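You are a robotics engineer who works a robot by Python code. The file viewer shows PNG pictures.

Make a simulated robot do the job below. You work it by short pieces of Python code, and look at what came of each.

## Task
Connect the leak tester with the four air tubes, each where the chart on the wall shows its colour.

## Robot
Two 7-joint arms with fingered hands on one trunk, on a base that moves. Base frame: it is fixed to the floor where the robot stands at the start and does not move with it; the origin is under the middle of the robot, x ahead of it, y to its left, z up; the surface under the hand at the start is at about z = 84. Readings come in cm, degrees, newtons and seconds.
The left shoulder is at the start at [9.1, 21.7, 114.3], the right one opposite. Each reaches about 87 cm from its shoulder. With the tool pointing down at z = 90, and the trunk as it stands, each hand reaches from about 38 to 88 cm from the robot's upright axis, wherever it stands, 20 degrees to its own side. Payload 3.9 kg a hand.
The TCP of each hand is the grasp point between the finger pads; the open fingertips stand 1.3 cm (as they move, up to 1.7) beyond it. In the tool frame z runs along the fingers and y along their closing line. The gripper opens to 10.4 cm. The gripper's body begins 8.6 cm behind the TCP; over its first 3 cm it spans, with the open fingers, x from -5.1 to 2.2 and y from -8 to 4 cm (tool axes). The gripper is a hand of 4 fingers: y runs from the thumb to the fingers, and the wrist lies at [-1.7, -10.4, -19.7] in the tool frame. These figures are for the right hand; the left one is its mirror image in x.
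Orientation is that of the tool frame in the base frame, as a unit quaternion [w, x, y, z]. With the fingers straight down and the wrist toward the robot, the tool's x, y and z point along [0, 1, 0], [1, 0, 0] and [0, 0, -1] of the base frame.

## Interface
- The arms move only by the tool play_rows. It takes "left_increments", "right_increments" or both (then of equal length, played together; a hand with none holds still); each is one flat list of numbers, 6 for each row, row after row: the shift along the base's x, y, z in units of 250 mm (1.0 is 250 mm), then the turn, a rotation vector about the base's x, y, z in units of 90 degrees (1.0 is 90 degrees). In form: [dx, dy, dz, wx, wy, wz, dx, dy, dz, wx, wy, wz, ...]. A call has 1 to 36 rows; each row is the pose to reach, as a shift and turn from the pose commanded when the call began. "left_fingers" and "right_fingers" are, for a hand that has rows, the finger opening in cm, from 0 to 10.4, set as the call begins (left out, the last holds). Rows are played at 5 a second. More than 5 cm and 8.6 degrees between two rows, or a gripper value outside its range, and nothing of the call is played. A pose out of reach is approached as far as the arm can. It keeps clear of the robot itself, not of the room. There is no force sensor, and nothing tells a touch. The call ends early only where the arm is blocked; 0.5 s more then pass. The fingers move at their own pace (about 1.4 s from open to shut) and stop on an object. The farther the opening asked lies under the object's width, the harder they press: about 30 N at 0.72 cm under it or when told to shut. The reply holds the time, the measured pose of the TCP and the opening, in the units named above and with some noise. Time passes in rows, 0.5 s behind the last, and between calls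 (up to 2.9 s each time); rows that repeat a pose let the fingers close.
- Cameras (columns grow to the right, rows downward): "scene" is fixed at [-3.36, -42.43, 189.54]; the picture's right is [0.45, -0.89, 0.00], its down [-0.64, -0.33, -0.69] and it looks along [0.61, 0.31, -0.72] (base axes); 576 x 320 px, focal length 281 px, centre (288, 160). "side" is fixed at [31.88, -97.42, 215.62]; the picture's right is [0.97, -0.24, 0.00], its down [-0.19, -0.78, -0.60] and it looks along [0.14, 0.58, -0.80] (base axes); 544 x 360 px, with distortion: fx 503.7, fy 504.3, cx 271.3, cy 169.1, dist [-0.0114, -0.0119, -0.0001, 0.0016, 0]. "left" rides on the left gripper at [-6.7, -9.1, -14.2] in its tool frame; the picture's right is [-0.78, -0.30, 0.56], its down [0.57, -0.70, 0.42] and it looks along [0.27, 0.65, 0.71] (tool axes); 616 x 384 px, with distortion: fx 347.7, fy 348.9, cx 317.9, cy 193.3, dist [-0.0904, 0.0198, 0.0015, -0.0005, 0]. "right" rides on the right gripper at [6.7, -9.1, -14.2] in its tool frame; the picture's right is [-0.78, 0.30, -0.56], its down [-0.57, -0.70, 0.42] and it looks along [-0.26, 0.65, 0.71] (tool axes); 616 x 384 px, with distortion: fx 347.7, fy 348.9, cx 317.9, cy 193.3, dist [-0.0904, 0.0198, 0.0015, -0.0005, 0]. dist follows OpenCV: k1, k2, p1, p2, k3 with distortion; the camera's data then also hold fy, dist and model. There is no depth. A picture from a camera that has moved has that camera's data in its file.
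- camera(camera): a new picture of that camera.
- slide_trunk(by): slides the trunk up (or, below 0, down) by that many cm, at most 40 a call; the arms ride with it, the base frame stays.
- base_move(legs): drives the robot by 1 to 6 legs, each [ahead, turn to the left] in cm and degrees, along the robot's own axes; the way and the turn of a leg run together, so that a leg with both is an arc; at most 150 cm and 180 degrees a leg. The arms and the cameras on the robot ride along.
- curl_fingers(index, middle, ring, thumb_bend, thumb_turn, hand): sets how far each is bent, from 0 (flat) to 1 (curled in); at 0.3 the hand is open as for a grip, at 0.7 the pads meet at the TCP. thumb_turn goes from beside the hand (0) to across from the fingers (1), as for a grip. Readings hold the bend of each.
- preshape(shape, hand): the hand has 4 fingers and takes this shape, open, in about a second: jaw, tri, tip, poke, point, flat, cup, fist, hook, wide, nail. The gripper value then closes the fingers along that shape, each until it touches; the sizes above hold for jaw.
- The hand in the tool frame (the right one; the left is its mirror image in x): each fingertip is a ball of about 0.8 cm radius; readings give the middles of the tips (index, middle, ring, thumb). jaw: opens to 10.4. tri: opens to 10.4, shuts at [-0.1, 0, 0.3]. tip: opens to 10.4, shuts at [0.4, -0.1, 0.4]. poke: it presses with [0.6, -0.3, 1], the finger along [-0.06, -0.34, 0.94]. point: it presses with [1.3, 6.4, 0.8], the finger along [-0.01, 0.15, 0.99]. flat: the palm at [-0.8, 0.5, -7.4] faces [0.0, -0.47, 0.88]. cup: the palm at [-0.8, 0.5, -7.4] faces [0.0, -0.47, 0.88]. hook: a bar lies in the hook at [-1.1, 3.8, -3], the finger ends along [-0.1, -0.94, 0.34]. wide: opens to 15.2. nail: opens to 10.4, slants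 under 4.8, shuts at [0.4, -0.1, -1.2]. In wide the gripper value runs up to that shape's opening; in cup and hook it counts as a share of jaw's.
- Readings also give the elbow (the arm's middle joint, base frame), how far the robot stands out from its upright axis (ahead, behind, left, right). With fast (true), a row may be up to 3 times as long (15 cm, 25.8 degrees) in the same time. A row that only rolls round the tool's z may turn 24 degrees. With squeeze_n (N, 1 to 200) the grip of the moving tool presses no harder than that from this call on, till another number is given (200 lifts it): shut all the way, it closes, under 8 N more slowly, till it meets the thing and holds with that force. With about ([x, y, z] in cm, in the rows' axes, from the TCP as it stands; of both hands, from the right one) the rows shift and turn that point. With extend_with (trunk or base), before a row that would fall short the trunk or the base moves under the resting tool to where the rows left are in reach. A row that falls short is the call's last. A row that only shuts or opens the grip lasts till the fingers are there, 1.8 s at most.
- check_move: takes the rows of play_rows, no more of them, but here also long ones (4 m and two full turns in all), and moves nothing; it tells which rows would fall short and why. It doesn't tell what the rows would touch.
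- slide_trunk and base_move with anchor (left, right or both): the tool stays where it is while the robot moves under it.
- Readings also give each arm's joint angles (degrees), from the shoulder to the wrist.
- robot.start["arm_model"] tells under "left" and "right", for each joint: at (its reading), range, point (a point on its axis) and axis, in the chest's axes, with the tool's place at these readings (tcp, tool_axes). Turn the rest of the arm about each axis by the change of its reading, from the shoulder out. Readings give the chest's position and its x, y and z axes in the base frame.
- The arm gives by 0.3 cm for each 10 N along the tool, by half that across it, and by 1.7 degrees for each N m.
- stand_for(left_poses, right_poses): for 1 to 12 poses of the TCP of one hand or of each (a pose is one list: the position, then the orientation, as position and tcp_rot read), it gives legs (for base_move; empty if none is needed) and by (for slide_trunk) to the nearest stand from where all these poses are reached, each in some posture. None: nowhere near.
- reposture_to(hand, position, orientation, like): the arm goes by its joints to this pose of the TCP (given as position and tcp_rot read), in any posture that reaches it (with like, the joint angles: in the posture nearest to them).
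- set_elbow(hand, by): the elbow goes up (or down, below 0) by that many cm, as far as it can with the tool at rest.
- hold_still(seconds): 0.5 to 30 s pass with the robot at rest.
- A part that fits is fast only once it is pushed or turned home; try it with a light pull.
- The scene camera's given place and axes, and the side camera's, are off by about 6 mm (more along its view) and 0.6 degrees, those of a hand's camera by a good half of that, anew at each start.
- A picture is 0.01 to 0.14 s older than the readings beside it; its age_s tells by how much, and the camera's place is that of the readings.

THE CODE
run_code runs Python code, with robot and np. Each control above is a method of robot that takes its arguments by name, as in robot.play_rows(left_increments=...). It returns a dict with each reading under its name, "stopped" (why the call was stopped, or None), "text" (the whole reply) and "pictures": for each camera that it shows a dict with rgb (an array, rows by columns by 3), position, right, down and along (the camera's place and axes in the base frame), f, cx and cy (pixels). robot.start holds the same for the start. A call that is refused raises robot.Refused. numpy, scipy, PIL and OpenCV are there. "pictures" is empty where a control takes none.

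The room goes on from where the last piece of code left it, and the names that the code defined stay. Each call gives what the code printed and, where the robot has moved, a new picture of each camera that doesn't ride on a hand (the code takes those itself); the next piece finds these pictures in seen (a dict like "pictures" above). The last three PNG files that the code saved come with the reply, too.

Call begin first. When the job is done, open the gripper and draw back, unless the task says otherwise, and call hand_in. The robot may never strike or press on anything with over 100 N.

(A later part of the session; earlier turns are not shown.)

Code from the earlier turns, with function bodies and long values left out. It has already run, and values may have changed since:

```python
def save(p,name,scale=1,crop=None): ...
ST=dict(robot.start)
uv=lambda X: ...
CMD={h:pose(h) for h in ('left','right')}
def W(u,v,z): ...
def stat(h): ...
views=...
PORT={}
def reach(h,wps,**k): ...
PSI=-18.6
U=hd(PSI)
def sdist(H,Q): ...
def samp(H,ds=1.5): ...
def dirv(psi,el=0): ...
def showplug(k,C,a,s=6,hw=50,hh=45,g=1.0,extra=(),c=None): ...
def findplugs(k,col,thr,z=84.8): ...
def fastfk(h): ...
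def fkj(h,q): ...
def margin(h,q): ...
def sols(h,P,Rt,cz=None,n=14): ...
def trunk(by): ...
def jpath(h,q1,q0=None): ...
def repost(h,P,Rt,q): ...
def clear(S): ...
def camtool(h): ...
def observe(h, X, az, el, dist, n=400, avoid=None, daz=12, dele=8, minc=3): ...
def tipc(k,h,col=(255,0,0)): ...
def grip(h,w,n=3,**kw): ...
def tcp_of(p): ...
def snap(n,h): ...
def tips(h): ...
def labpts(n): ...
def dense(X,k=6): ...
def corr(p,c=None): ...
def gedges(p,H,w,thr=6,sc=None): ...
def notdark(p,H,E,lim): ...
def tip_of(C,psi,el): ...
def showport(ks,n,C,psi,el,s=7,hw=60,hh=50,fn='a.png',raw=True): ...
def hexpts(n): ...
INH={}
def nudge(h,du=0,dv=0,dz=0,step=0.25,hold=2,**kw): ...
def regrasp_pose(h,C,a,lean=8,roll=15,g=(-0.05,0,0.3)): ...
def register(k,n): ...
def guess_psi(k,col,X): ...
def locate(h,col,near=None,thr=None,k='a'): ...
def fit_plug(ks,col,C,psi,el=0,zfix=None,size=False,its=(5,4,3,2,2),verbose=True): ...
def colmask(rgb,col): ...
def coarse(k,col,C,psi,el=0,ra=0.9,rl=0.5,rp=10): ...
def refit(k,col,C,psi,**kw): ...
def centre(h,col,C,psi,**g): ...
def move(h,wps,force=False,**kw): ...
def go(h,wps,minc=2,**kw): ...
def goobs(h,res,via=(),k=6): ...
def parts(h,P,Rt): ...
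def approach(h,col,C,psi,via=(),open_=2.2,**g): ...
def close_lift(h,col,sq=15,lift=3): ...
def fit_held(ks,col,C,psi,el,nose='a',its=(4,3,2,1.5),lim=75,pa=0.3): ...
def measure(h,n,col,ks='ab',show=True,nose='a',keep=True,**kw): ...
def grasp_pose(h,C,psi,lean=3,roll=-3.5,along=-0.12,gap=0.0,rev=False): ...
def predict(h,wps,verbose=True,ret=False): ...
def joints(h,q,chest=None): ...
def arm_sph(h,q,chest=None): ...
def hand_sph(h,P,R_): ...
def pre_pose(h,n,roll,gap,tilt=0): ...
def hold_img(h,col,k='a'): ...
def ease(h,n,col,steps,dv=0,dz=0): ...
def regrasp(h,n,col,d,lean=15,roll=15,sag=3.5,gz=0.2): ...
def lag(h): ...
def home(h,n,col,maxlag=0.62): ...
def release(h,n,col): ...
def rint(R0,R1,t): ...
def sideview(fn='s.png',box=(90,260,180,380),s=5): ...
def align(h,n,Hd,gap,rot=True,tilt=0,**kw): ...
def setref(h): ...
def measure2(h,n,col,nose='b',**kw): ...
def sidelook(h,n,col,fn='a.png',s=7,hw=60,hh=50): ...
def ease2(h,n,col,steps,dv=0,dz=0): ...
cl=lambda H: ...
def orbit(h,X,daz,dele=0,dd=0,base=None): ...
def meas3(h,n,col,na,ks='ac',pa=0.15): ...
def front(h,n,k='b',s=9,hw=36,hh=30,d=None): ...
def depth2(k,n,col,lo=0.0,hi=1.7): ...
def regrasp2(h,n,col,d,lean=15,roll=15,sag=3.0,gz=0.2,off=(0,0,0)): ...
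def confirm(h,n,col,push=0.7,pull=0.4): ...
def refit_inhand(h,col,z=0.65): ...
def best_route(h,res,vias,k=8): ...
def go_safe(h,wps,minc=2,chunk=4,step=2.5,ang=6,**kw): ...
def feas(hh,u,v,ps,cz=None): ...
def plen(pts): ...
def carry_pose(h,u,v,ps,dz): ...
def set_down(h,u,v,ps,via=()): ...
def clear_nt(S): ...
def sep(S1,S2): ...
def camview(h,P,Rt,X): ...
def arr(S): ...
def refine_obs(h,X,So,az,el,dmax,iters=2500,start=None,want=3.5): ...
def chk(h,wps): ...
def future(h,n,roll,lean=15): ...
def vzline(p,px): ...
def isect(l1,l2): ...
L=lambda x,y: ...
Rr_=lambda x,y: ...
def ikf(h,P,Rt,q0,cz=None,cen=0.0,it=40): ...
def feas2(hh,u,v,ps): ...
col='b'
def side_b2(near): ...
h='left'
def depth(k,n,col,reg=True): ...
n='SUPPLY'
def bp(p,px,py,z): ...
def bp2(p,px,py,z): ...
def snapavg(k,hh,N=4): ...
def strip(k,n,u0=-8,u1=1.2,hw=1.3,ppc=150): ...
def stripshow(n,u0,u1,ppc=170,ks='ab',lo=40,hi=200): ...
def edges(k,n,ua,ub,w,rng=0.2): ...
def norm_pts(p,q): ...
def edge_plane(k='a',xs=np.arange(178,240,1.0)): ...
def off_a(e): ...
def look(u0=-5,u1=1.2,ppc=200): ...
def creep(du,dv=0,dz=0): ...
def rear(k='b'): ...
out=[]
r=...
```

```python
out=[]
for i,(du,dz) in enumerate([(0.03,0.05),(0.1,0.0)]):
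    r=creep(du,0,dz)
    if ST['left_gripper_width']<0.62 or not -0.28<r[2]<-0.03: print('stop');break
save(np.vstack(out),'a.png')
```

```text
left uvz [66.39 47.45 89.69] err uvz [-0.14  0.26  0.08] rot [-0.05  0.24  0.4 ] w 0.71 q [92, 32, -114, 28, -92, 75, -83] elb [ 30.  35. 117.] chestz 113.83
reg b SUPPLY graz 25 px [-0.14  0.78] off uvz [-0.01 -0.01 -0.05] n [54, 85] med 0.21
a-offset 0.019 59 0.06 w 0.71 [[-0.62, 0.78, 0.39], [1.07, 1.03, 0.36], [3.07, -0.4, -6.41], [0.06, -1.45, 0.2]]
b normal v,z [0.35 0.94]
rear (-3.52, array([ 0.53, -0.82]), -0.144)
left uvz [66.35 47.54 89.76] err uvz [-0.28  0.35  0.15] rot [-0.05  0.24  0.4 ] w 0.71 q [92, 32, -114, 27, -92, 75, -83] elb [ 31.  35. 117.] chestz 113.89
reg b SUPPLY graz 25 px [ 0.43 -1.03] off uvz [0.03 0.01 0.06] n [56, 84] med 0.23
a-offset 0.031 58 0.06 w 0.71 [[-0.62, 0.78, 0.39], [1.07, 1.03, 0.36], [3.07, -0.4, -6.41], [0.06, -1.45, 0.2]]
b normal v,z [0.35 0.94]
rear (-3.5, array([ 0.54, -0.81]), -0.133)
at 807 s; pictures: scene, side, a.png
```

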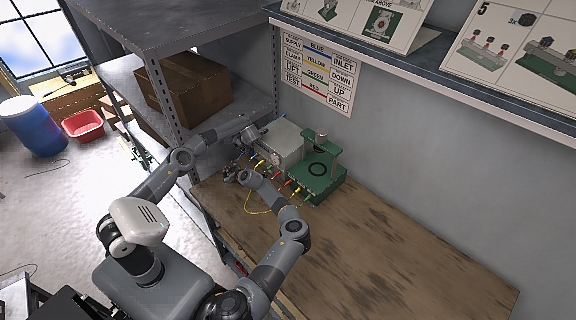

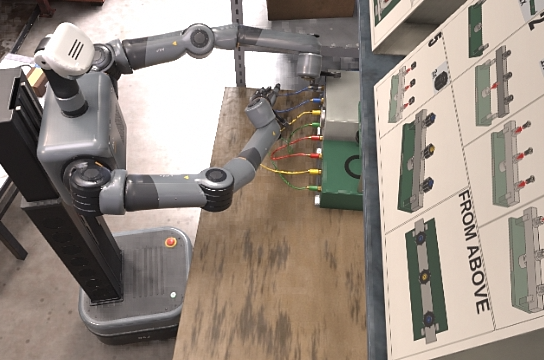

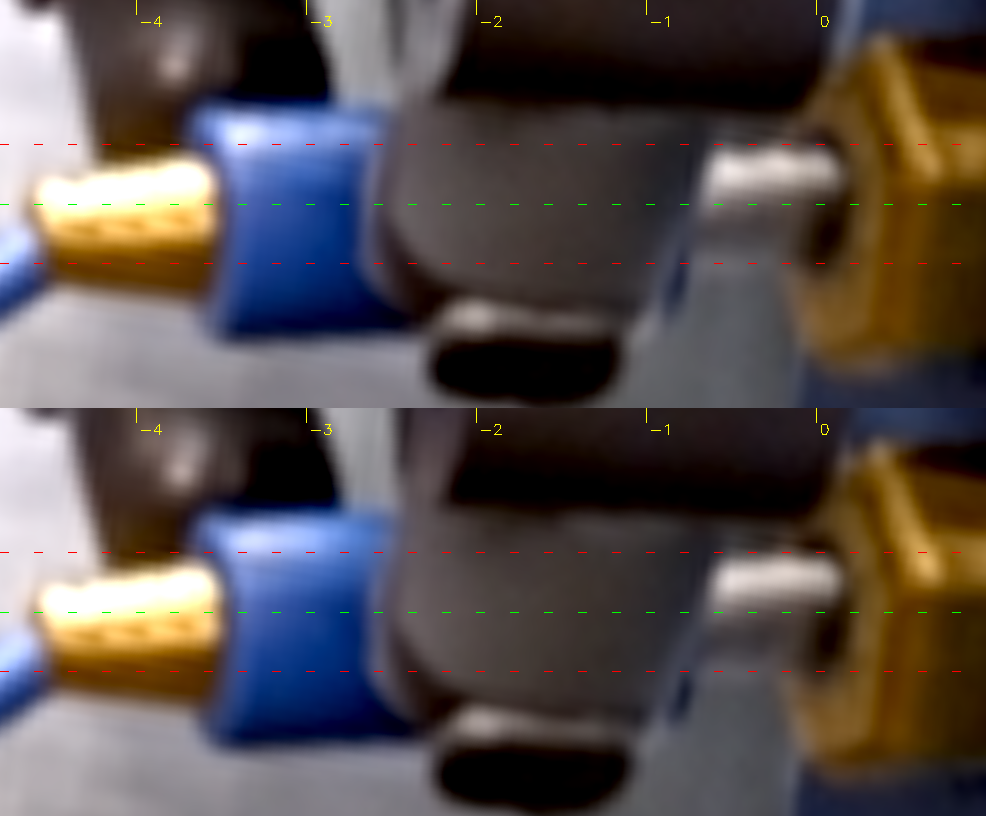

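```python
out=[]
for i,(du,dv) in enumerate([(0.05,-0.04),(0.1,0.0)]):
    r=creep(du,dv,0)
    if ST['left_gripper_width']<0.62 or not -0.28<r[2]<-0.03 or r[0]>-3.32: print('stop');break
save(np.vstack(out),'a.png')
Rt=CMD[h][1];print('tool z in uvz',uv(Rt[:,2]),'x',uv(Rt[:,0]))
```

```text
left uvz [66.36 47.5  89.75] err uvz [-0.33  0.35  0.14] rot [-0.05  0.24  0.4 ] w 0.71 q [92, 32, -114, 27, -92, 75, -83] elb [ 30.  34. 117.] chestz 113.89
reg b SUPPLY graz 25 px [ 0.49 -0.97] off uvz [0.03 0.01 0.06] n [55, 83] med 0.26
a-offset 0.009 58 0.05 w 0.71 [[-0.62, 0.78, 0.39], [1.1, 0.91, 0.37], [3.07, -0.4, -6.41], [0.06, -1.45, 0.2]]
b normal v,z [0.35 0.94]
rear (-3.47, array([ 0.52, -0.84]), -0.156)
left uvz [66.49 47.48 89.81] err uvz [-0.3   0.33  0.2 ] rot [-0.06  0.24  0.53] w 0.74 q [92, 32, -113, 26, -92, 75, -84] elb [ 31.  34. 117.] chestz 113.89
reg b SUPPLY graz 25 px [ 0.51 -0.87] off uvz [0.03 0.01 0.05] n [58, 72] med 0.31
a-offset 0.016 57 0.06 w 0.74 [[-0.62, 0.78, 0.39], [1.1, 0.91, 0.37], [3.07, -0.4, -6.41], [0.06, -1.45, 0.2]]
b normal v,z [0.35 0.94]
rear (-3.39, array([ 0.53, -0.82]), -0.148)
tool z in uvz [ 0.08  0.05 -1.  ] x [-1.   -0.03 -0.09]
at 809 s; pictures: scene, side, a.png
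```

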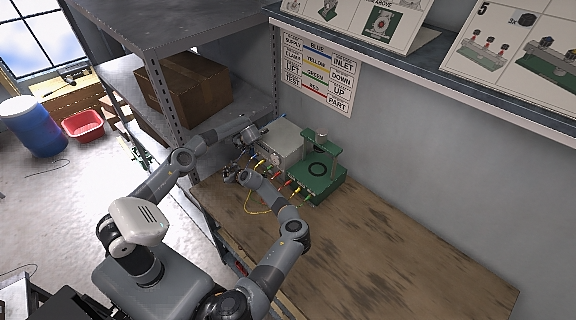

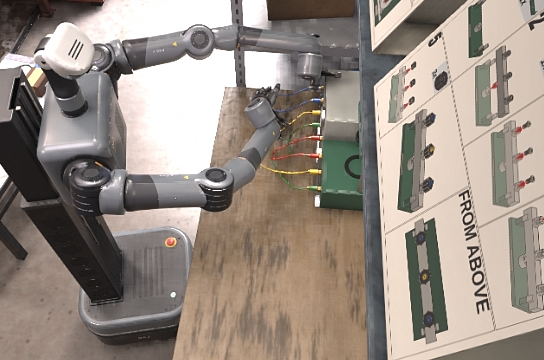

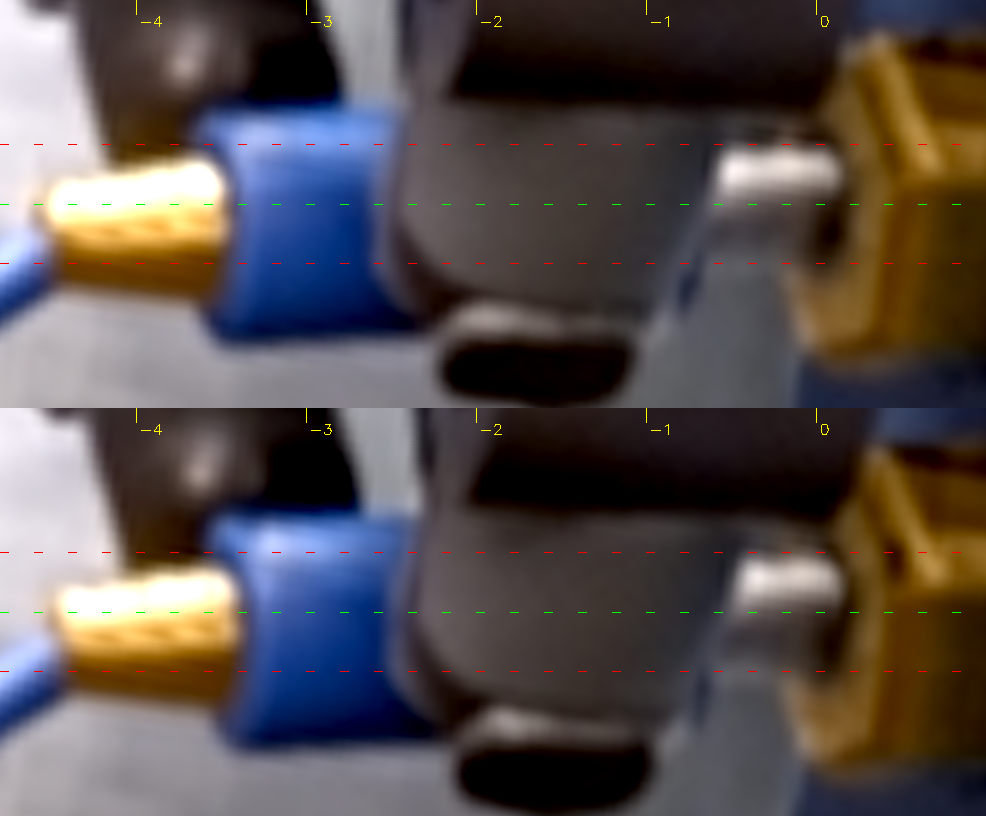

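```python
out=[]
r=creep(0.11,0,0)
save(np.vstack(out),'a.png')
print(depth('b',n,col))
d=r[0]+4.0
for lean,rl in [(12,-1),(12,-3),(12,-5),(15,-3),(15,-5),(9,-3)]:
    a=dirv(PSI,3);C=PORT[n]+U*d-a*2.675
    P,Rt=regrasp_pose(h,C-W(-0.17,0.26,0.03),a,lean=lean,roll=rl,g=(0.0,0,0.2))
    print(lean,rl,uv(P),end=' ');predict(h,[(P,Rt),(P+U*1.3,Rt)])
    print('   reach',reach(h,[(P,Rt),(P+U*1.4,Rt)]))
```

```text
left uvz [66.63 47.35 89.75] err uvz [-0.27  0.21  0.14] rot [-0.05  0.24  0.4 ] w 0.74 q [92, 31, -113, 25, -92, 75, -84] elb [ 31.  34. 117.] chestz 113.89
reg b SUPPLY graz 25 px [-0.02 -1.35] off uvz [0.01 0.03 0.08] n [51, 67] med 0.30
a-offset -0.004 49 0.06 w 0.74 [[-0.62, 0.92, 0.38], [1.1, 0.91, 0.37], [3.07, -0.4, -6.41], [0.06, -1.45, 0.2]]
b normal v,z [0.35 0.94]
rear (-3.17, array([ 0.54, -0.83]), -0.144)
reg b SUPPLY graz 25 px [-0.02 -1.35] off uvz [0.01 0.03 0.08] n [51, 67] med 0.30
DEPTH front 1.32 (11) rear 0.96 (39) both 0.96
0.7600000000000005
12 -1 [66.89 46.93 89.1 ] left clear (-0.0, 'sup', [68.0, 47.0, 90.0]) other arm 4.7 ikerr 0.01 q [  93.   38. -114.   38.  -95.   65.  -73.]
   reach True
12 -3 [66.89 46.92 89.1 ] left clear (-0.0, 'sup', [68.0, 47.0, 90.0]) other arm 4.5 ikerr 0.01 q [  94.   37. -115.   39.  -96.   65.  -71.]
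   reach True
12 -5 [66.89 46.92 89.1 ] left clear (-0.0, 'sup', [68.0, 47.0, 90.0]) other arm 4.2 ikerr 0.01 q [  94.   36. -116.   39.  -98.   66.  -69.]
   reach True
15 -3 [66.88 46.92 89.1 ] left clear (0.0, 'sup', [68.0, 47.0, 90.0]) other arm 3.7 ikerr 0.01 q [  95.   39. -116.   43.  -98.   63.  -66.]
   reach True
15 -5 [66.88 46.92 89.1 ] left clear (0.0, 'sup', [68.0, 47.0, 90.0]) other arm 3.4 ikerr 0.0 q [  95.   38. -117.   44.  -99.   63.  -65.]
   reach True
9 -3 [66.9  46.92 89.11] left clear (-0.0, 'sup', [68.0, 47.0, 90.0]) other arm 5.2 ikerr 0.0 q [  93.   35. -114.   33.  -95.   68.  -76.]
   reach True
at 810 s; pictures: scene, side, a.png
```

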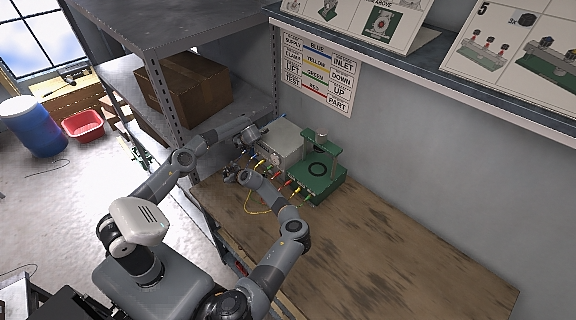

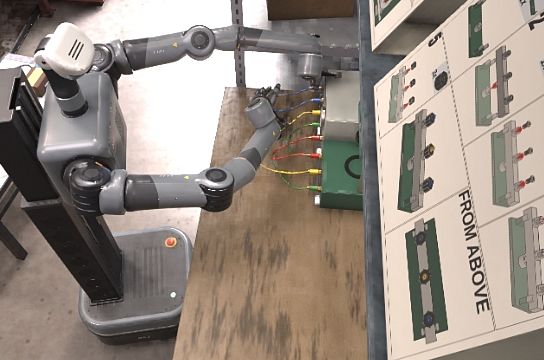

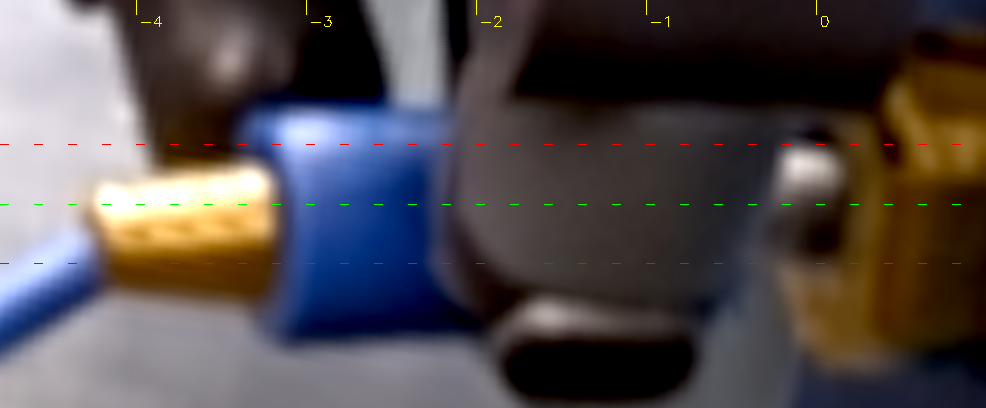

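```python
d=0.77
regrasp2(h,n,col,d,lean=13,roll=-3,sag=3.0,off=(-0.17,0.26,0.06))
snapavg('b','right',3);register('b',n);print(rear(),ST['left_fingertips'])
save(stripshow(n,-4.8,1.0,ppc=170,ks='b'),'s.png')
```

```text
q [  95.   39. -116.   43.  -97.   64.  -68.] e 0.00 arm (3.1, 'tester', [62.0, 39.0, 103.0]) upper hand (1.1, 'beam', [66.0, 50.0, 97.0])
left clear (0.8, 'beam', [66.0, 50.0, 97.0]) other arm 4.1 ikerr 0.01 q [  96.   41. -116.   47.  -98.   64.  -66.]
left uvz [66.63 47.38 89.72] err uvz [-0.17  0.23  0.11] rot [-0.05  0.24  0.4 ] w 2.24 q [92, 32, -113, 26, -92, 75, -84] elb [ 30.  34. 117.] chestz 113.87
[[-0.93, 1.9, 0.37], [1.11, 1.87, 0.32], [3.05, -0.74, -5.38], [0.04, -2.09, 0.3]] [0.6, 0.61, 0.95, 0.61, 1.0]
left clear (0.8, 'beam', [66.0, 50.0, 97.0]) other arm 4.0 ikerr 0.01 q [  96.   41. -116.   47.  -98.   64.  -66.]
left uvz [66.66 47.2  89.14] err uvz [-0.17  0.27  0.07] rot [0.02 0.18 0.27] w 2.24 q [96, 41, -118, 47, -97, 64, -66] elb [ 28.  38. 121.] chestz 114.29
reg b SUPPLY graz 25 px [0.12 0.35] off uvz [ 0.   -0.01 -0.02] n [49, 72] med 0.26
DEPTH front 1.48 (17) rear 0.96 (33) both 0.96
reg b SUPPLY graz 25 px [0.25 0.4 ] off uvz [ 0.01 -0.01 -0.03] n [53, 71] med 0.25
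(-3.17, array([ 0.45, -0.9 ]), -0.222) [[-0.93, 1.9, 0.37], [1.11, 1.87, 0.32], [3.05, -0.74, -5.38], [0.04, -2.09, 0.3]]
b normal v,z [0.34 0.94]
at 814 s; pictures: scene, side, a.png, h.png, s.png
```

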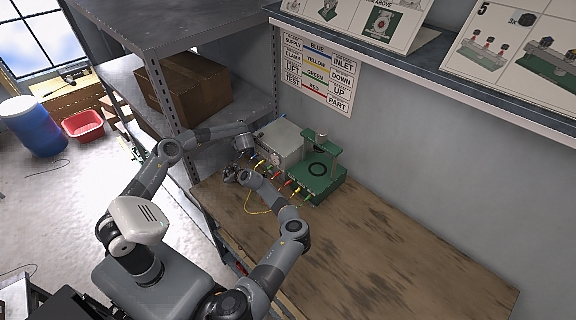

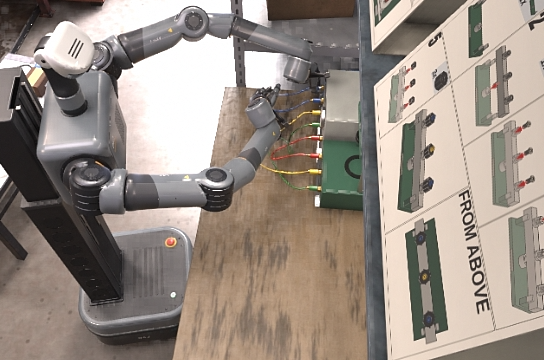

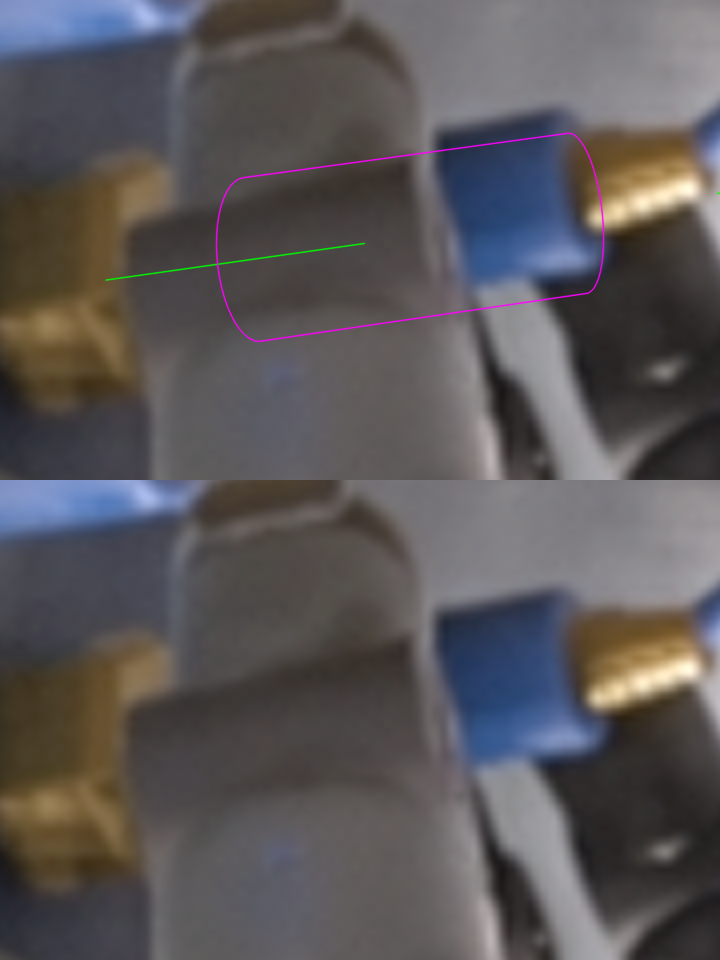

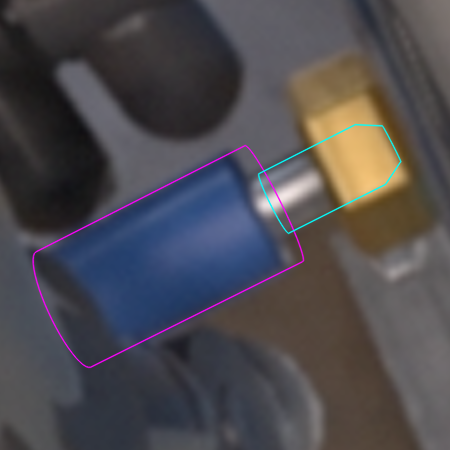

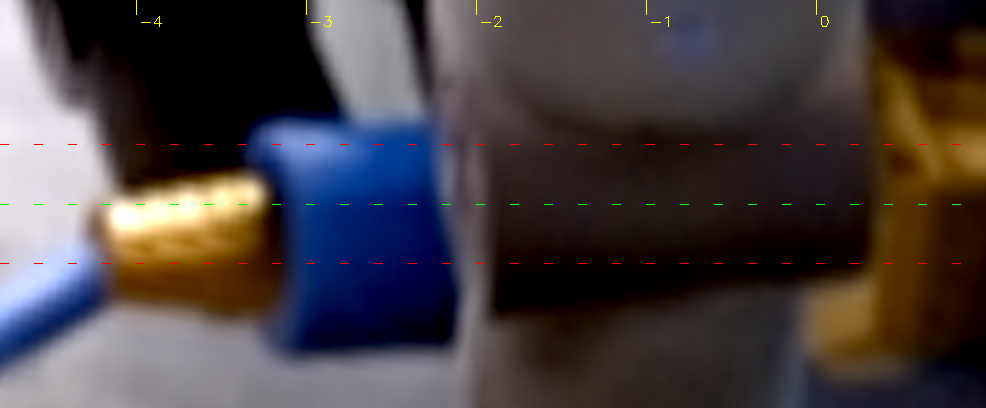

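```python
nudge(h,-0.15,0.0,0.0)
INH[h]=(INH[h][0]+np.array([-0.1,0,0]),INH[h][1])
d=home(h,n,col,maxlag=0.72)
print(d,ST['left_fingertips'])
snapavg('b','right',3);register('b',n);print(rear())
save(stripshow(n,-4.8,1.0,ppc=170,ks='b'),'s.png')
```

```text
left uvz [66.59 47.16 89.17] err uvz [-0.09  0.24  0.1 ] rot [0.05 0.07 0.16] w 2.24 q [96, 42, -118, 48, -97, 64, -65] elb [ 28.  38. 121.] chestz 114.28
left uvz [66.62 47.16 89.17] err uvz [-0.06  0.24  0.1 ] rot [0.05 0.07 0.16] w 0.52 q [96, 42, -118, 48, -97, 64, -65] elb [ 28.  38. 121.] chestz 114.28
[[-0.81, 1.11, 0.49], [1.12, 1.05, 0.3], [2.99, -0.55, -6.44], [0.02, -1.2, 0.18]] [0.66, 0.69, 1.0, 0.66, 1.0]
reg b SUPPLY graz 25 px [ 0.28 -0.53] off uvz [0.02 0.   0.03] n [57, 86] med 0.21
DEPTH front 1.36 (12) rear 1.00 (28) both 1.00
push 0.35 lag 0.36 depth 0.80 0.5
reg b SUPPLY graz 25 px [ 1.39 -1.11] off uvz [ 0.08 -0.01  0.07] n [44, 78] med 0.15
DEPTH front 1.34 (13) rear 1.10 (28) both 1.10
push 0.70 lag 0.50 depth 0.90 0.5
reg b SUPPLY graz 26 px [ 1.75 -0.83] off uvz [ 0.09 -0.02  0.05] n [49, 75] med 0.27
DEPTH front 1.36 (12) rear 1.18 (33) both 1.18
push 0.90 lag 0.61 depth 0.98 0.49
reg b SUPPLY graz 25 px [-0.56 -0.5 ] off uvz [-0.03  0.02  0.03] n [54, 69] med 0.19
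DEPTH front 1.32 (12) rear 1.22 (29) both 1.26
push 1.10 lag 0.79 depth 1.06 0.49
reg b SUPPLY graz 25 px [ 0.59 -0.28] off uvz [ 0.03 -0.01  0.02] n [50, 70] med 0.35
DEPTH front 1.16 (12) rear 1.36 (27) both 1.36
PULL lag 0.14 depth 1.16
1.1600000000000008 [[-0.79, 1.11, 0.51], [1.08, 0.94, 0.31], [2.99, -0.39, -6.34], [-0.1, -1.3, 0.22]]
reg b SUPPLY graz 25 px [ 0.82 -1.1 ] off uvz [0.05 0.   0.07] n [55, 69] med 0.33
(-2.83, array([ 0.47, -0.78]), -0.154)
b normal v,z [0.34 0.94]
at 822 s; pictures: scene, side, a.png, s.png
```

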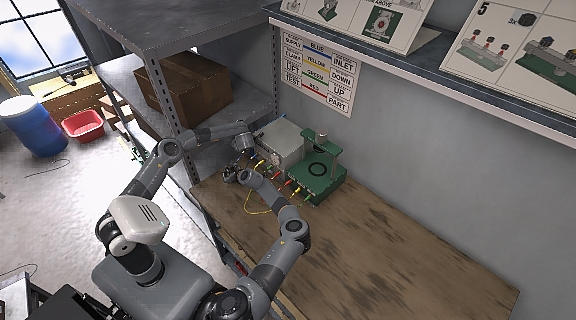

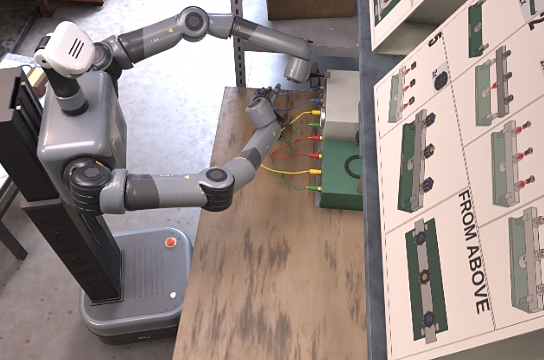

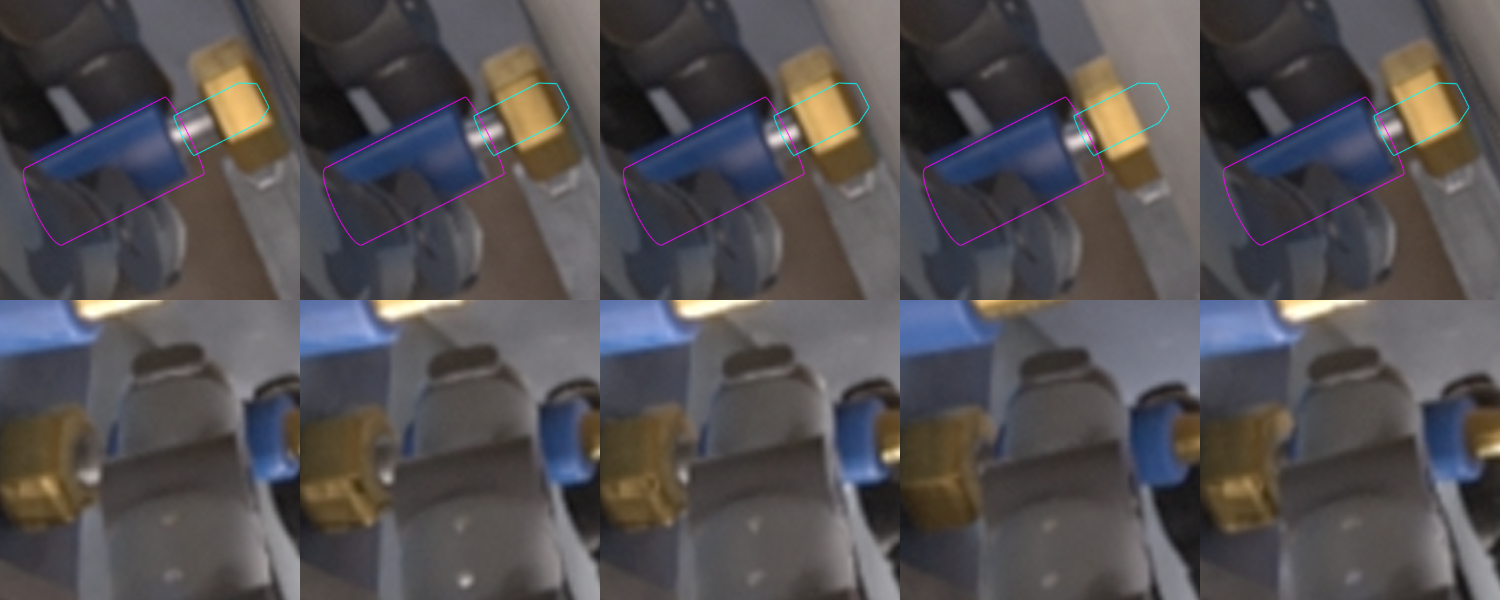

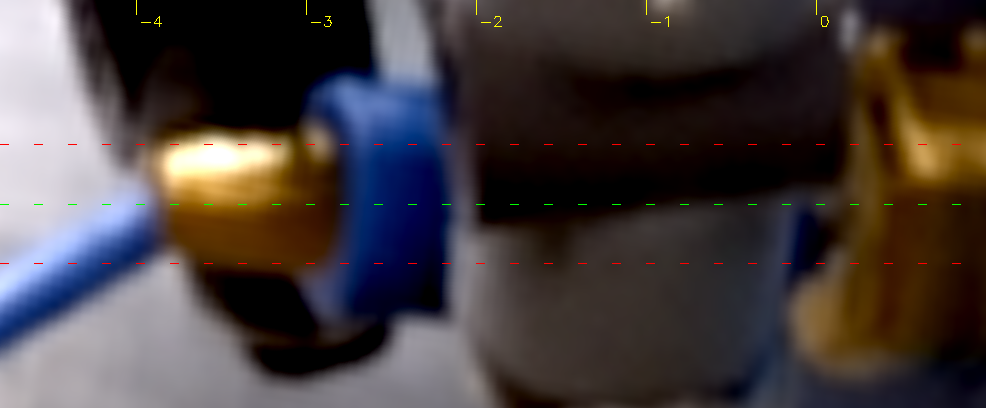

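```python
def rear(k='b'):
    im,us,ys,nr=strip(k,n,-4.2,-1.6,1.3,100)
    s=im[...,2]-im[...,0];band=s[(ys<0.25)&(ys>-0.25)].mean(0);i1=band.argmax();thr=(band[i1]+band[:i1].min())/2
    i0=i1
    while i0>0 and band[i0]>thr: i0-=1
    pr=s[:,i0+8:i0+35].mean(1);m=pr>0.3*pr.max();res=[ys[m].max(),ys[m].min()]
    return round(float(us[i0]),2),np.round(res,2),round(float(np.mean(res)),3)
print(rear()); stat(h)
l0=lag(h);out=[];out2=[]
for s in (0.3,0.25,0.2):
    nudge(h,s,step=0.1)
    snapavg('b','right',2);register('b',n);r=rear();print('lag %.2f'%(l0-lag(h)),r,ST['left_fingertips'])
    out.append(stripshow(n,-4.4,1.0,ppc=110,ks='b'));out2.append(hold_img(h,col))
    if r[0]>-2.6: break
save(np.vstack(out),'s.png');save(np.hstack(out2),'h.png')
```

```text
(-2.83, array([ 0.81, -0.6 ]), 0.105)
left uvz [66.92 47.15 89.21] err uvz [0.02 0.22 0.14] rot [-0.06  0.17  0.03] w 0.49 q [96, 41, -117, 47, -97, 64, -66] elb [ 29.  38. 121.] chestz 114.25
left uvz [66.73 47.17 89.13] err uvz [-0.47  0.24  0.06] rot [0.03 0.3  0.05] w 0.49 q [96, 41, -117, 46, -97, 64, -66] elb [ 28.  38. 120.] chestz 114.25
reg b SUPPLY graz 25 px [0.39 0.35] off uvz [ 0.02 -0.02 -0.02] n [41, 68] med 0.24
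lag 0.36 (-2.82, array([ 0.83, -0.52]), 0.155) [[-0.79, 1.11, 0.51], [1.08, 0.94, 0.31], [2.99, -0.39, -6.34], [-0.1, -1.3, 0.22]]
b normal v,z [0.35 0.94]
left uvz [66.87 47.29 89.13] err uvz [-0.58  0.36  0.06] rot [0.21 0.44 0.3 ] w 0.42 q [95, 40, -117, 45, -97, 64, -67] elb [ 28.  38. 120.] chestz 114.4
reg b SUPPLY graz 25 px [ 0.99 -0.05] off uvz [ 0.05 -0.02  0.  ] n [45, 69] med 0.22
lag 0.38 (-2.87, array([ 0.82, -0.53]), 0.145) [[-0.79, 1.11, 0.51], [1.12, 1.08, 0.39], [2.99, -0.39, -6.34], [0.14, -1.29, 0.19]]
b normal v,z [0.35 0.94]
left uvz [67.02 47.48 89.17] err uvz [-0.63  0.55  0.1 ] rot [0.18 0.56 0.32] w 0.42 q [95, 40, -117, 44, -97, 64, -68] elb [ 29.  38. 120.] chestz 114.39
reg b SUPPLY graz 25 px [ 0.78 -0.12] off uvz [ 0.04 -0.02  0.01] n [47, 69] med 0.22
lag 0.45 (-2.83, array([ 0.83, -0.51]), 0.16) [[-0.8, 1.02, 0.58], [1.12, 1.08, 0.39], [2.99, -0.39, -6.34], [0.14, -1.29, 0.19]]
b normal v,z [0.35 0.94]
at 825 s; pictures: scene, side, s.png, h.png
```

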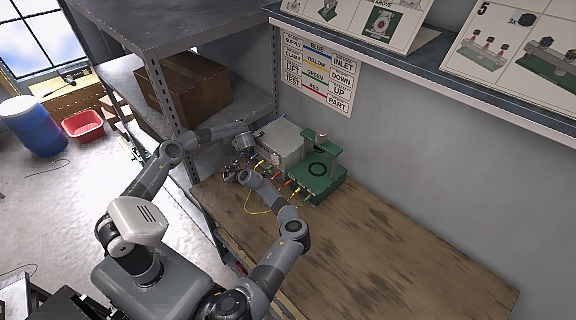

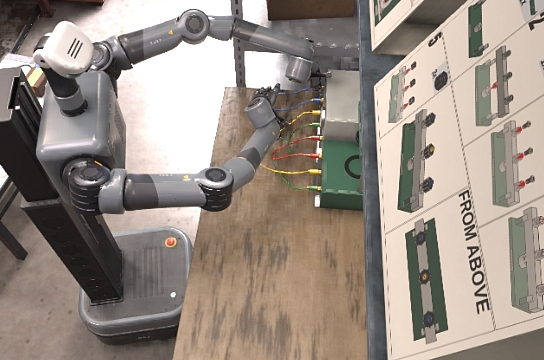

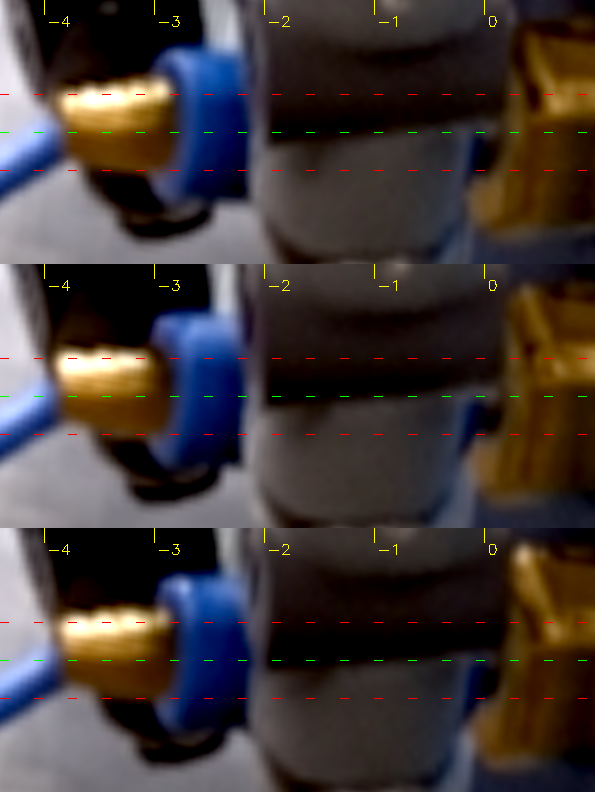

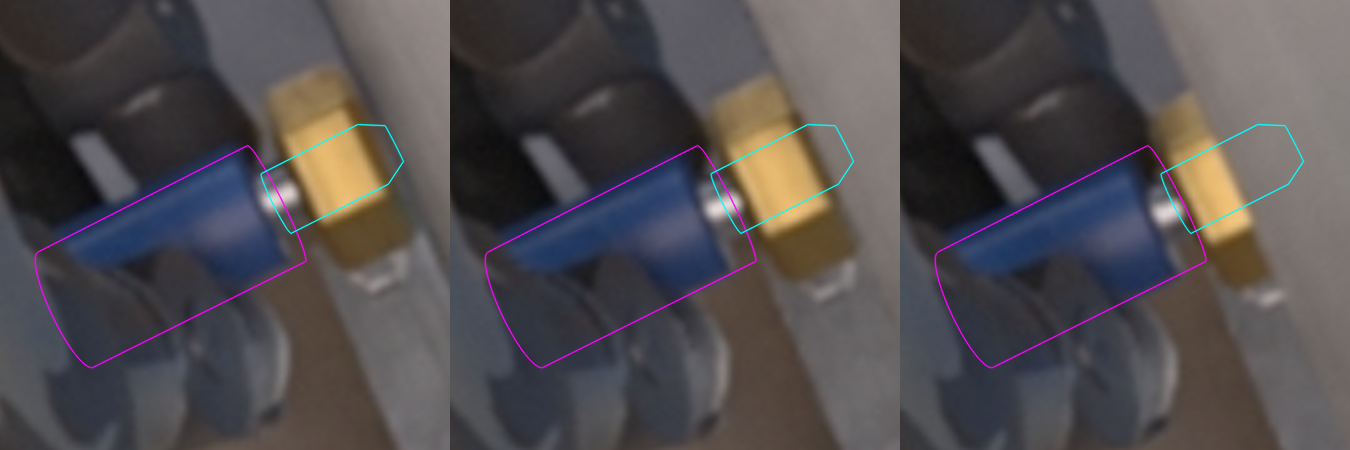

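```python
nudge(h,-0.5,step=0.15)
grip(h,2.3,3)
nudge(h,-0.75,-0.05,-0.08,step=0.2);nudge(h,0.15,0,0,step=0.1)
snapavg('b','right',3);snapavg('a','left',3);register('b',n);register('a',n);print(rear())
save(stripshow(n,-4.8,1.2,ppc=200,lo=20),'s.png')
print(INH[h],uv(views['a']['tcp'][0]+views['a']['off']))
p=corr(views['a'])
Pt,R_=views['a']['tcp'];Pt=Pt+views['a']['off']
Cn=PORT[n]+U*(1.1-2.675);print('plug in tool',R_.T@(Cn-Pt),R_.T@U)
save(showplug('a',Cn,U,7,50,50,0.7,tipc('a',h,(0,255,0))),'h.png')
```

```text
left uvz [67.   47.26 89.18] err uvz [-0.15  0.33  0.11] rot [0.05 0.19 0.05] w 0.42 q [95, 41, -117, 46, -97, 64, -67] elb [ 28.  38. 120.] chestz 114.25
left uvz [66.91 47.3  89.16] err uvz [-0.24  0.38  0.09] rot [0.05 0.07 0.16] w 2.31 q [96, 41, -117, 46, -97, 64, -67] elb [ 28.  38. 120.] chestz 114.25
[[-0.82, 1.89, 0.37], [1.09, 2.0, 0.44], [2.91, -0.66, -5.36], [0.0, -2.02, 0.28]] [0.61, 0.61, 0.95, 0.61, 1.0]
left uvz [66.11 47.23 89.05] err uvz [-0.29  0.36  0.06] rot [0.05 0.07 0.16] w 2.31 q [96, 42, -118, 49, -98, 64, -65] elb [ 28.  38. 121.] chestz 114.25
left uvz [66.12 47.12 89.07] err uvz [-0.42  0.25  0.08] rot [0.04 0.18 0.16] w 2.31 q [96, 42, -117, 49, -98, 64, -65] elb [ 28.  38. 121.] chestz 114.25
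reg b SUPPLY graz 25 px [ 1.26 -0.37] off uvz [ 0.07 -0.02  0.02] n [43, 82] med 0.19
reg a SUPPLY graz 2 px [-0.13  0.97] off uvz [0.03 0.04 0.02] n [67] med 0.68
(-4.12, array([ 0.07, -0.41]), -0.17)
a normal v,z [0.83 0.56]
b normal v,z [0.35 0.94]
(array([-0.1, -0. ,  0.2]), array([-0.97,  0.  ,  0.22])) [66.44 47.14 89.05]
plug in tool [-0.58  0.05  0.14] [-0.96 -0.    0.27]
at 832 s; pictures: scene, side, s.png, h.png
```

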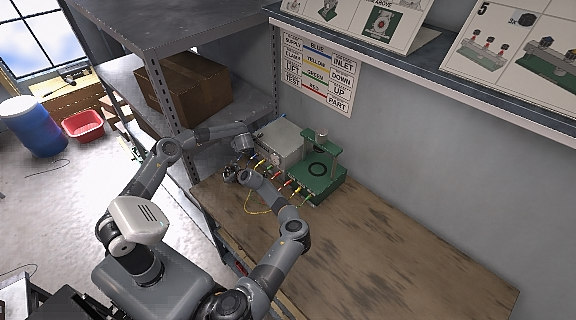

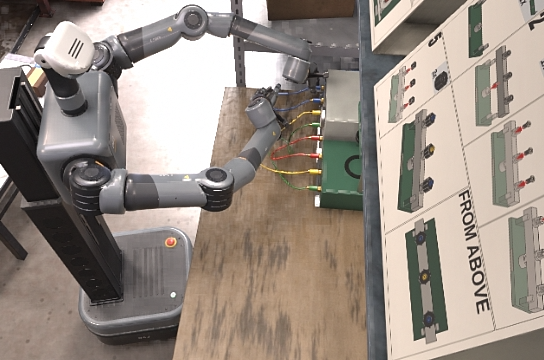

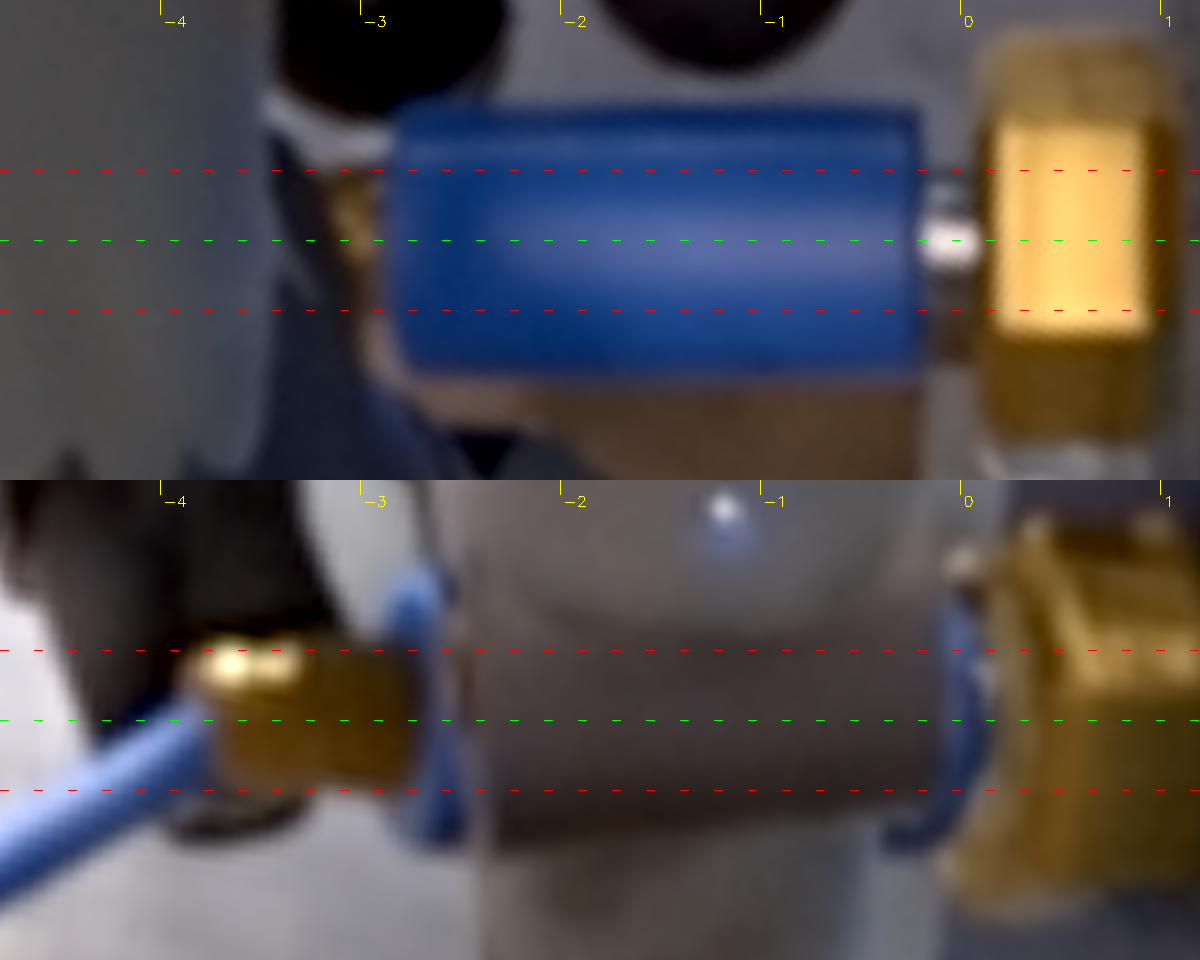

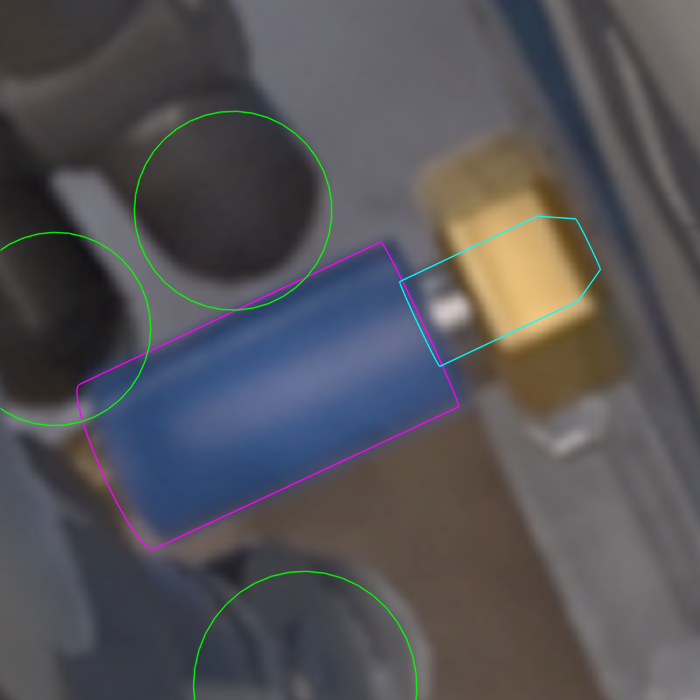

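```python
INH[h]=(R_.T@(Cn+U*0.05-Pt),R_.T@U)
grip(h,0,6,squeeze_n=30)
l0=lag(h);out=[]
def see():
    snapavg('b','right',2);snapavg('a','left',2);register('b',n);register('a',n)
    out.append(stripshow(n,-4.2,1.2,ppc=90,lo=20));print('lag %.2f'%(l0-lag(h)),ST['left_gripper_width'],ST['left_fingertips'])
see()
for s,dv in ((0.3,-0.03),(0.25,-0.05),(0.2,-0.05)):
    nudge(h,s,dv,0,step=0.1);see()
save(np.hstack(out),'s.png')
```

```text
left uvz [66.11 47.17 89.02] err uvz [-0.44  0.3   0.03] rot [0.04 0.07 0.27] w 0.62 q [96, 42, -117, 49, -98, 64, -65] elb [ 28.  38. 121.] chestz 114.25
[[-0.87, 1.23, 0.43], [1.13, 0.72, 0.35], [2.96, -0.72, -6.2], [0.09, -1.21, 0.22]] [0.67, 0.7, 1.0, 0.66, 1.0]
reg b SUPPLY graz 25 px [ 1.21 -0.43] off uvz [ 0.06 -0.02  0.03] n [43, 87] med 0.17
reg a SUPPLY graz 2 px [0.53 0.45] off uvz [-0.01  0.03  0.02] n [44] med 0.31
a normal v,z [0.83 0.56]
b normal v,z [0.35 0.94]
lag 0.00 0.62 [[-0.87, 1.23, 0.43], [1.13, 0.72, 0.35], [2.96, -0.72, -6.2], [0.09, -1.21, 0.22]]
left uvz [66.22 47.24 89.06] err uvz [-0.62  0.4   0.07] rot [-0.01  0.28  0.38] w 0.57 q [96, 42, -117, 48, -98, 64, -65] elb [ 28.  38. 121.] chestz 114.26
reg b SUPPLY graz 25 px [1.83 1.62] off uvz [ 0.08 -0.08 -0.1 ] n [50, 88] med 0.18
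reg a SUPPLY graz 2 px [-2.35 -1.93] off uvz [ 0.07 -0.12 -0.08] n [47] med 0.37
a normal v,z [0.83 0.56]
b normal v,z [0.35 0.94]
lag 0.25 0.57 [[-0.87, 1.23, 0.43], [1.13, 0.72, 0.35], [3.0, -0.45, -6.39], [-0.02, -1.14, 0.25]]
left uvz [66.27 47.26 89.06] err uvz [-0.83  0.46  0.07] rot [0.08 0.3  0.51] w 0.57 q [96, 41, -117, 47, -97, 64, -66] elb [ 28.  38. 121.] chestz 114.24
reg b SUPPLY graz 25 px [ 0.2 -1.6] off uvz [0.02 0.03 0.1 ] n [41, 85] med 0.16
reg a SUPPLY graz 2 px [-2.08  0.3 ] off uvz [ 0.11 -0.02 -0.02] n [54] med 0.63
a normal v,z [0.83 0.56]
b normal v,z [0.35 0.94]
lag 0.51 0.57 [[-0.87, 1.23, 0.43], [1.13, 0.72, 0.35], [3.0, -0.45, -6.39], [-0.02, -1.14, 0.25]]
left uvz [66.56 47.29 88.99] err uvz [-0.73  0.55 -0.  ] rot [0.06 0.42 0.53] w 0.57 q [95, 41, -117, 46, -97, 64, -66] elb [ 29.  38. 120.] chestz 114.24
reg b SUPPLY graz 25 px [ 0.69 -1.22] off uvz [0.04 0.01 0.07] n [54, 85] med 0.27
reg a SUPPLY graz 1 px [-1.14 -0.99] off uvz [ 0.03 -0.06 -0.04] n [63] med 0.68
a normal v,z [0.83 0.56]
b normal v,z [0.35 0.94]
lag 0.35 0.57 [[-0.87, 1.23, 0.43], [1.13, 0.72, 0.35], [3.0, -0.45, -6.39], [-0.02, -1.14, 0.25]]
at 837 s; pictures: scene, side, s.png
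```

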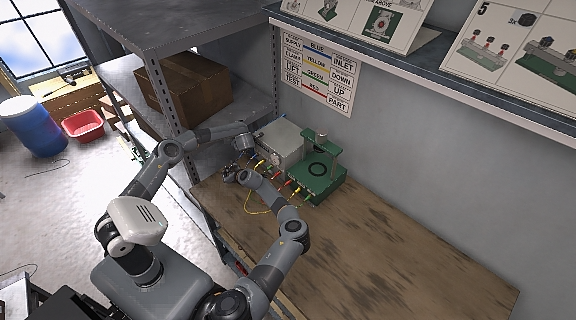

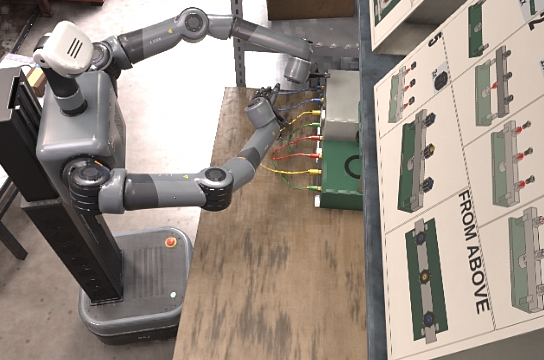

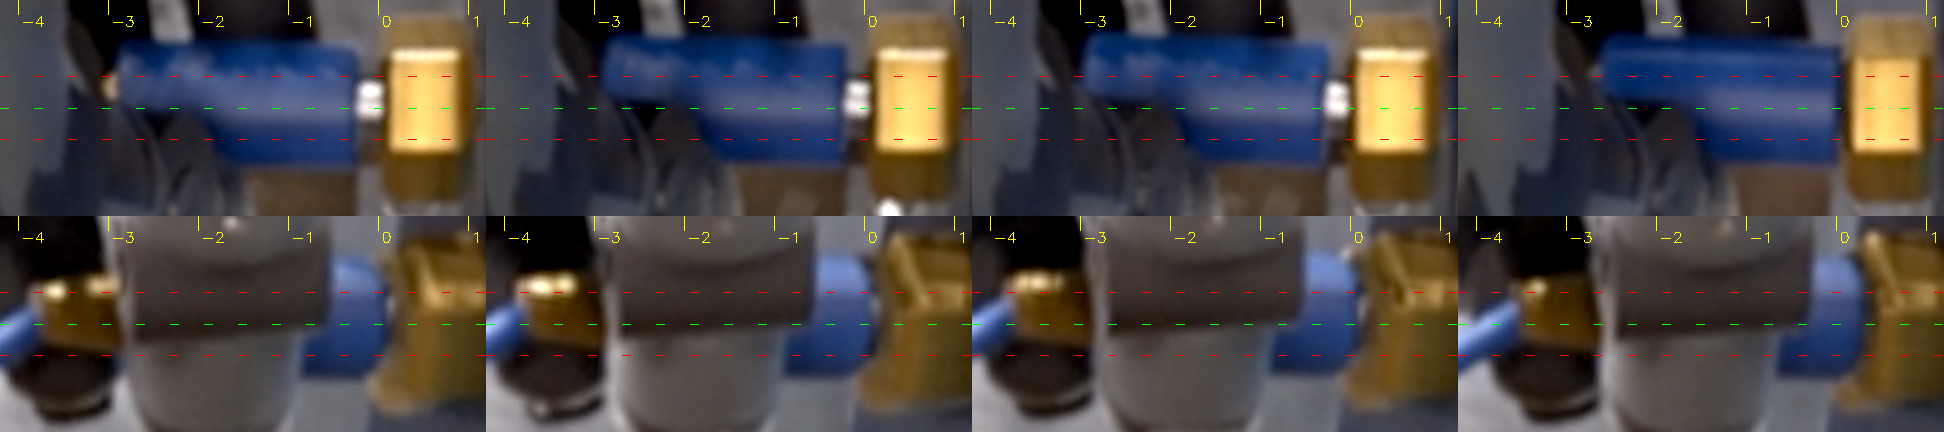

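```python
out=[]
nudge(h,0.12,-0.04,0,step=0.1);see()
nudge(h,-0.75,0.1,0,step=0.15);see()
nudge(h,-0.4,0.05,0,step=0.1);see()
nudge(h,0.35,0,0,step=0.1);see()
save(np.hstack(out),'s.png')
```

```text
left uvz [66.58 47.28 88.98] err uvz [-0.84  0.58 -0.01] rot [0.19 0.33 0.55] w 0.57 q [95, 40, -117, 46, -97, 64, -66] elb [ 29.  38. 120.] chestz 114.24
reg b SUPPLY graz 25 px [ 0.61 -1.27] off uvz [0.04 0.01 0.08] n [59, 85] med 0.23
reg a SUPPLY graz 1 px [ 0.46 -1.49] off uvz [-0.05 -0.05 -0.03] n [43] med 0.29
a normal v,z [0.83 0.56]
b normal v,z [0.35 0.94]
lag 0.46 0.57 [[-0.87, 1.23, 0.43], [1.13, 0.72, 0.35], [3.0, -0.45, -6.39], [-0.02, -1.14, 0.25]]
left uvz [66.5  47.13 88.97] err uvz [-0.17  0.33 -0.02] rot [-0.06 -0.06  0.25] w 0.58 q [96, 42, -117, 48, -98, 64, -65] elb [ 28.  38. 121.] chestz 114.19
reg b SUPPLY graz 25 px [ 0.69 -0.27] off uvz [ 0.04 -0.01  0.02] n [58, 85] med 0.26
reg a SUPPLY graz 2 px [0.18 2.27] off uvz [0.04 0.09 0.06] n [66] med 0.43
a normal v,z [0.83 0.56]
b normal v,z [0.34 0.94]
lag -0.11 0.58 [[-0.87, 1.23, 0.43], [1.13, 0.72, 0.35], [3.0, -0.45, -6.39], [0.08, -1.08, 0.16]]
left uvz [66.33 47.03 89.07] err uvz [0.07 0.18 0.08] rot [ 0.07 -0.04  0.16] w 0.5 q [96, 42, -117, 50, -98, 64, -64] elb [ 28.  38. 121.] chestz 114.22
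reg b SUPPLY graz 25 px [ 2.22 -1.74] off uvz [ 0.12 -0.02  0.1 ] n [49, 85] med 0.18
reg a SUPPLY graz 2 px [-1.29 -0.42] off uvz [ 0.05 -0.04 -0.03] n [68] med 0.59
a normal v,z [0.83 0.56]
b normal v,z [0.34 0.94]
lag -0.45 0.5 [[-0.8, 1.36, 0.39], [1.1, 0.61, 0.31], [3.0, -0.45, -6.39], [-0.02, -1.04, 0.2]]
left uvz [66.37 47.07 89.08] err uvz [-0.24  0.22  0.09] rot [0.04 0.07 0.27] w 0.54 q [96, 42, -117, 49, -98, 64, -65] elb [ 28.  38. 121.] chestz 114.36
reg b SUPPLY graz 25 px [ 2.1  -1.05] off uvz [ 0.11 -0.03  0.06] n [58, 88] med 0.26
reg a SUPPLY graz 2 px [-1.26 -0.14] off uvz [ 0.06 -0.03 -0.02] n [57] med 0.76
a normal v,z [0.83 0.56]
b normal v,z [0.34 0.94]
lag -0.15 0.54 [[-0.8, 1.36, 0.39], [1.1, 0.61, 0.31], [3.0, -0.45, -6.39], [-0.02, -1.04, 0.2]]
at 843 s; pictures: scene, side, s.png
```

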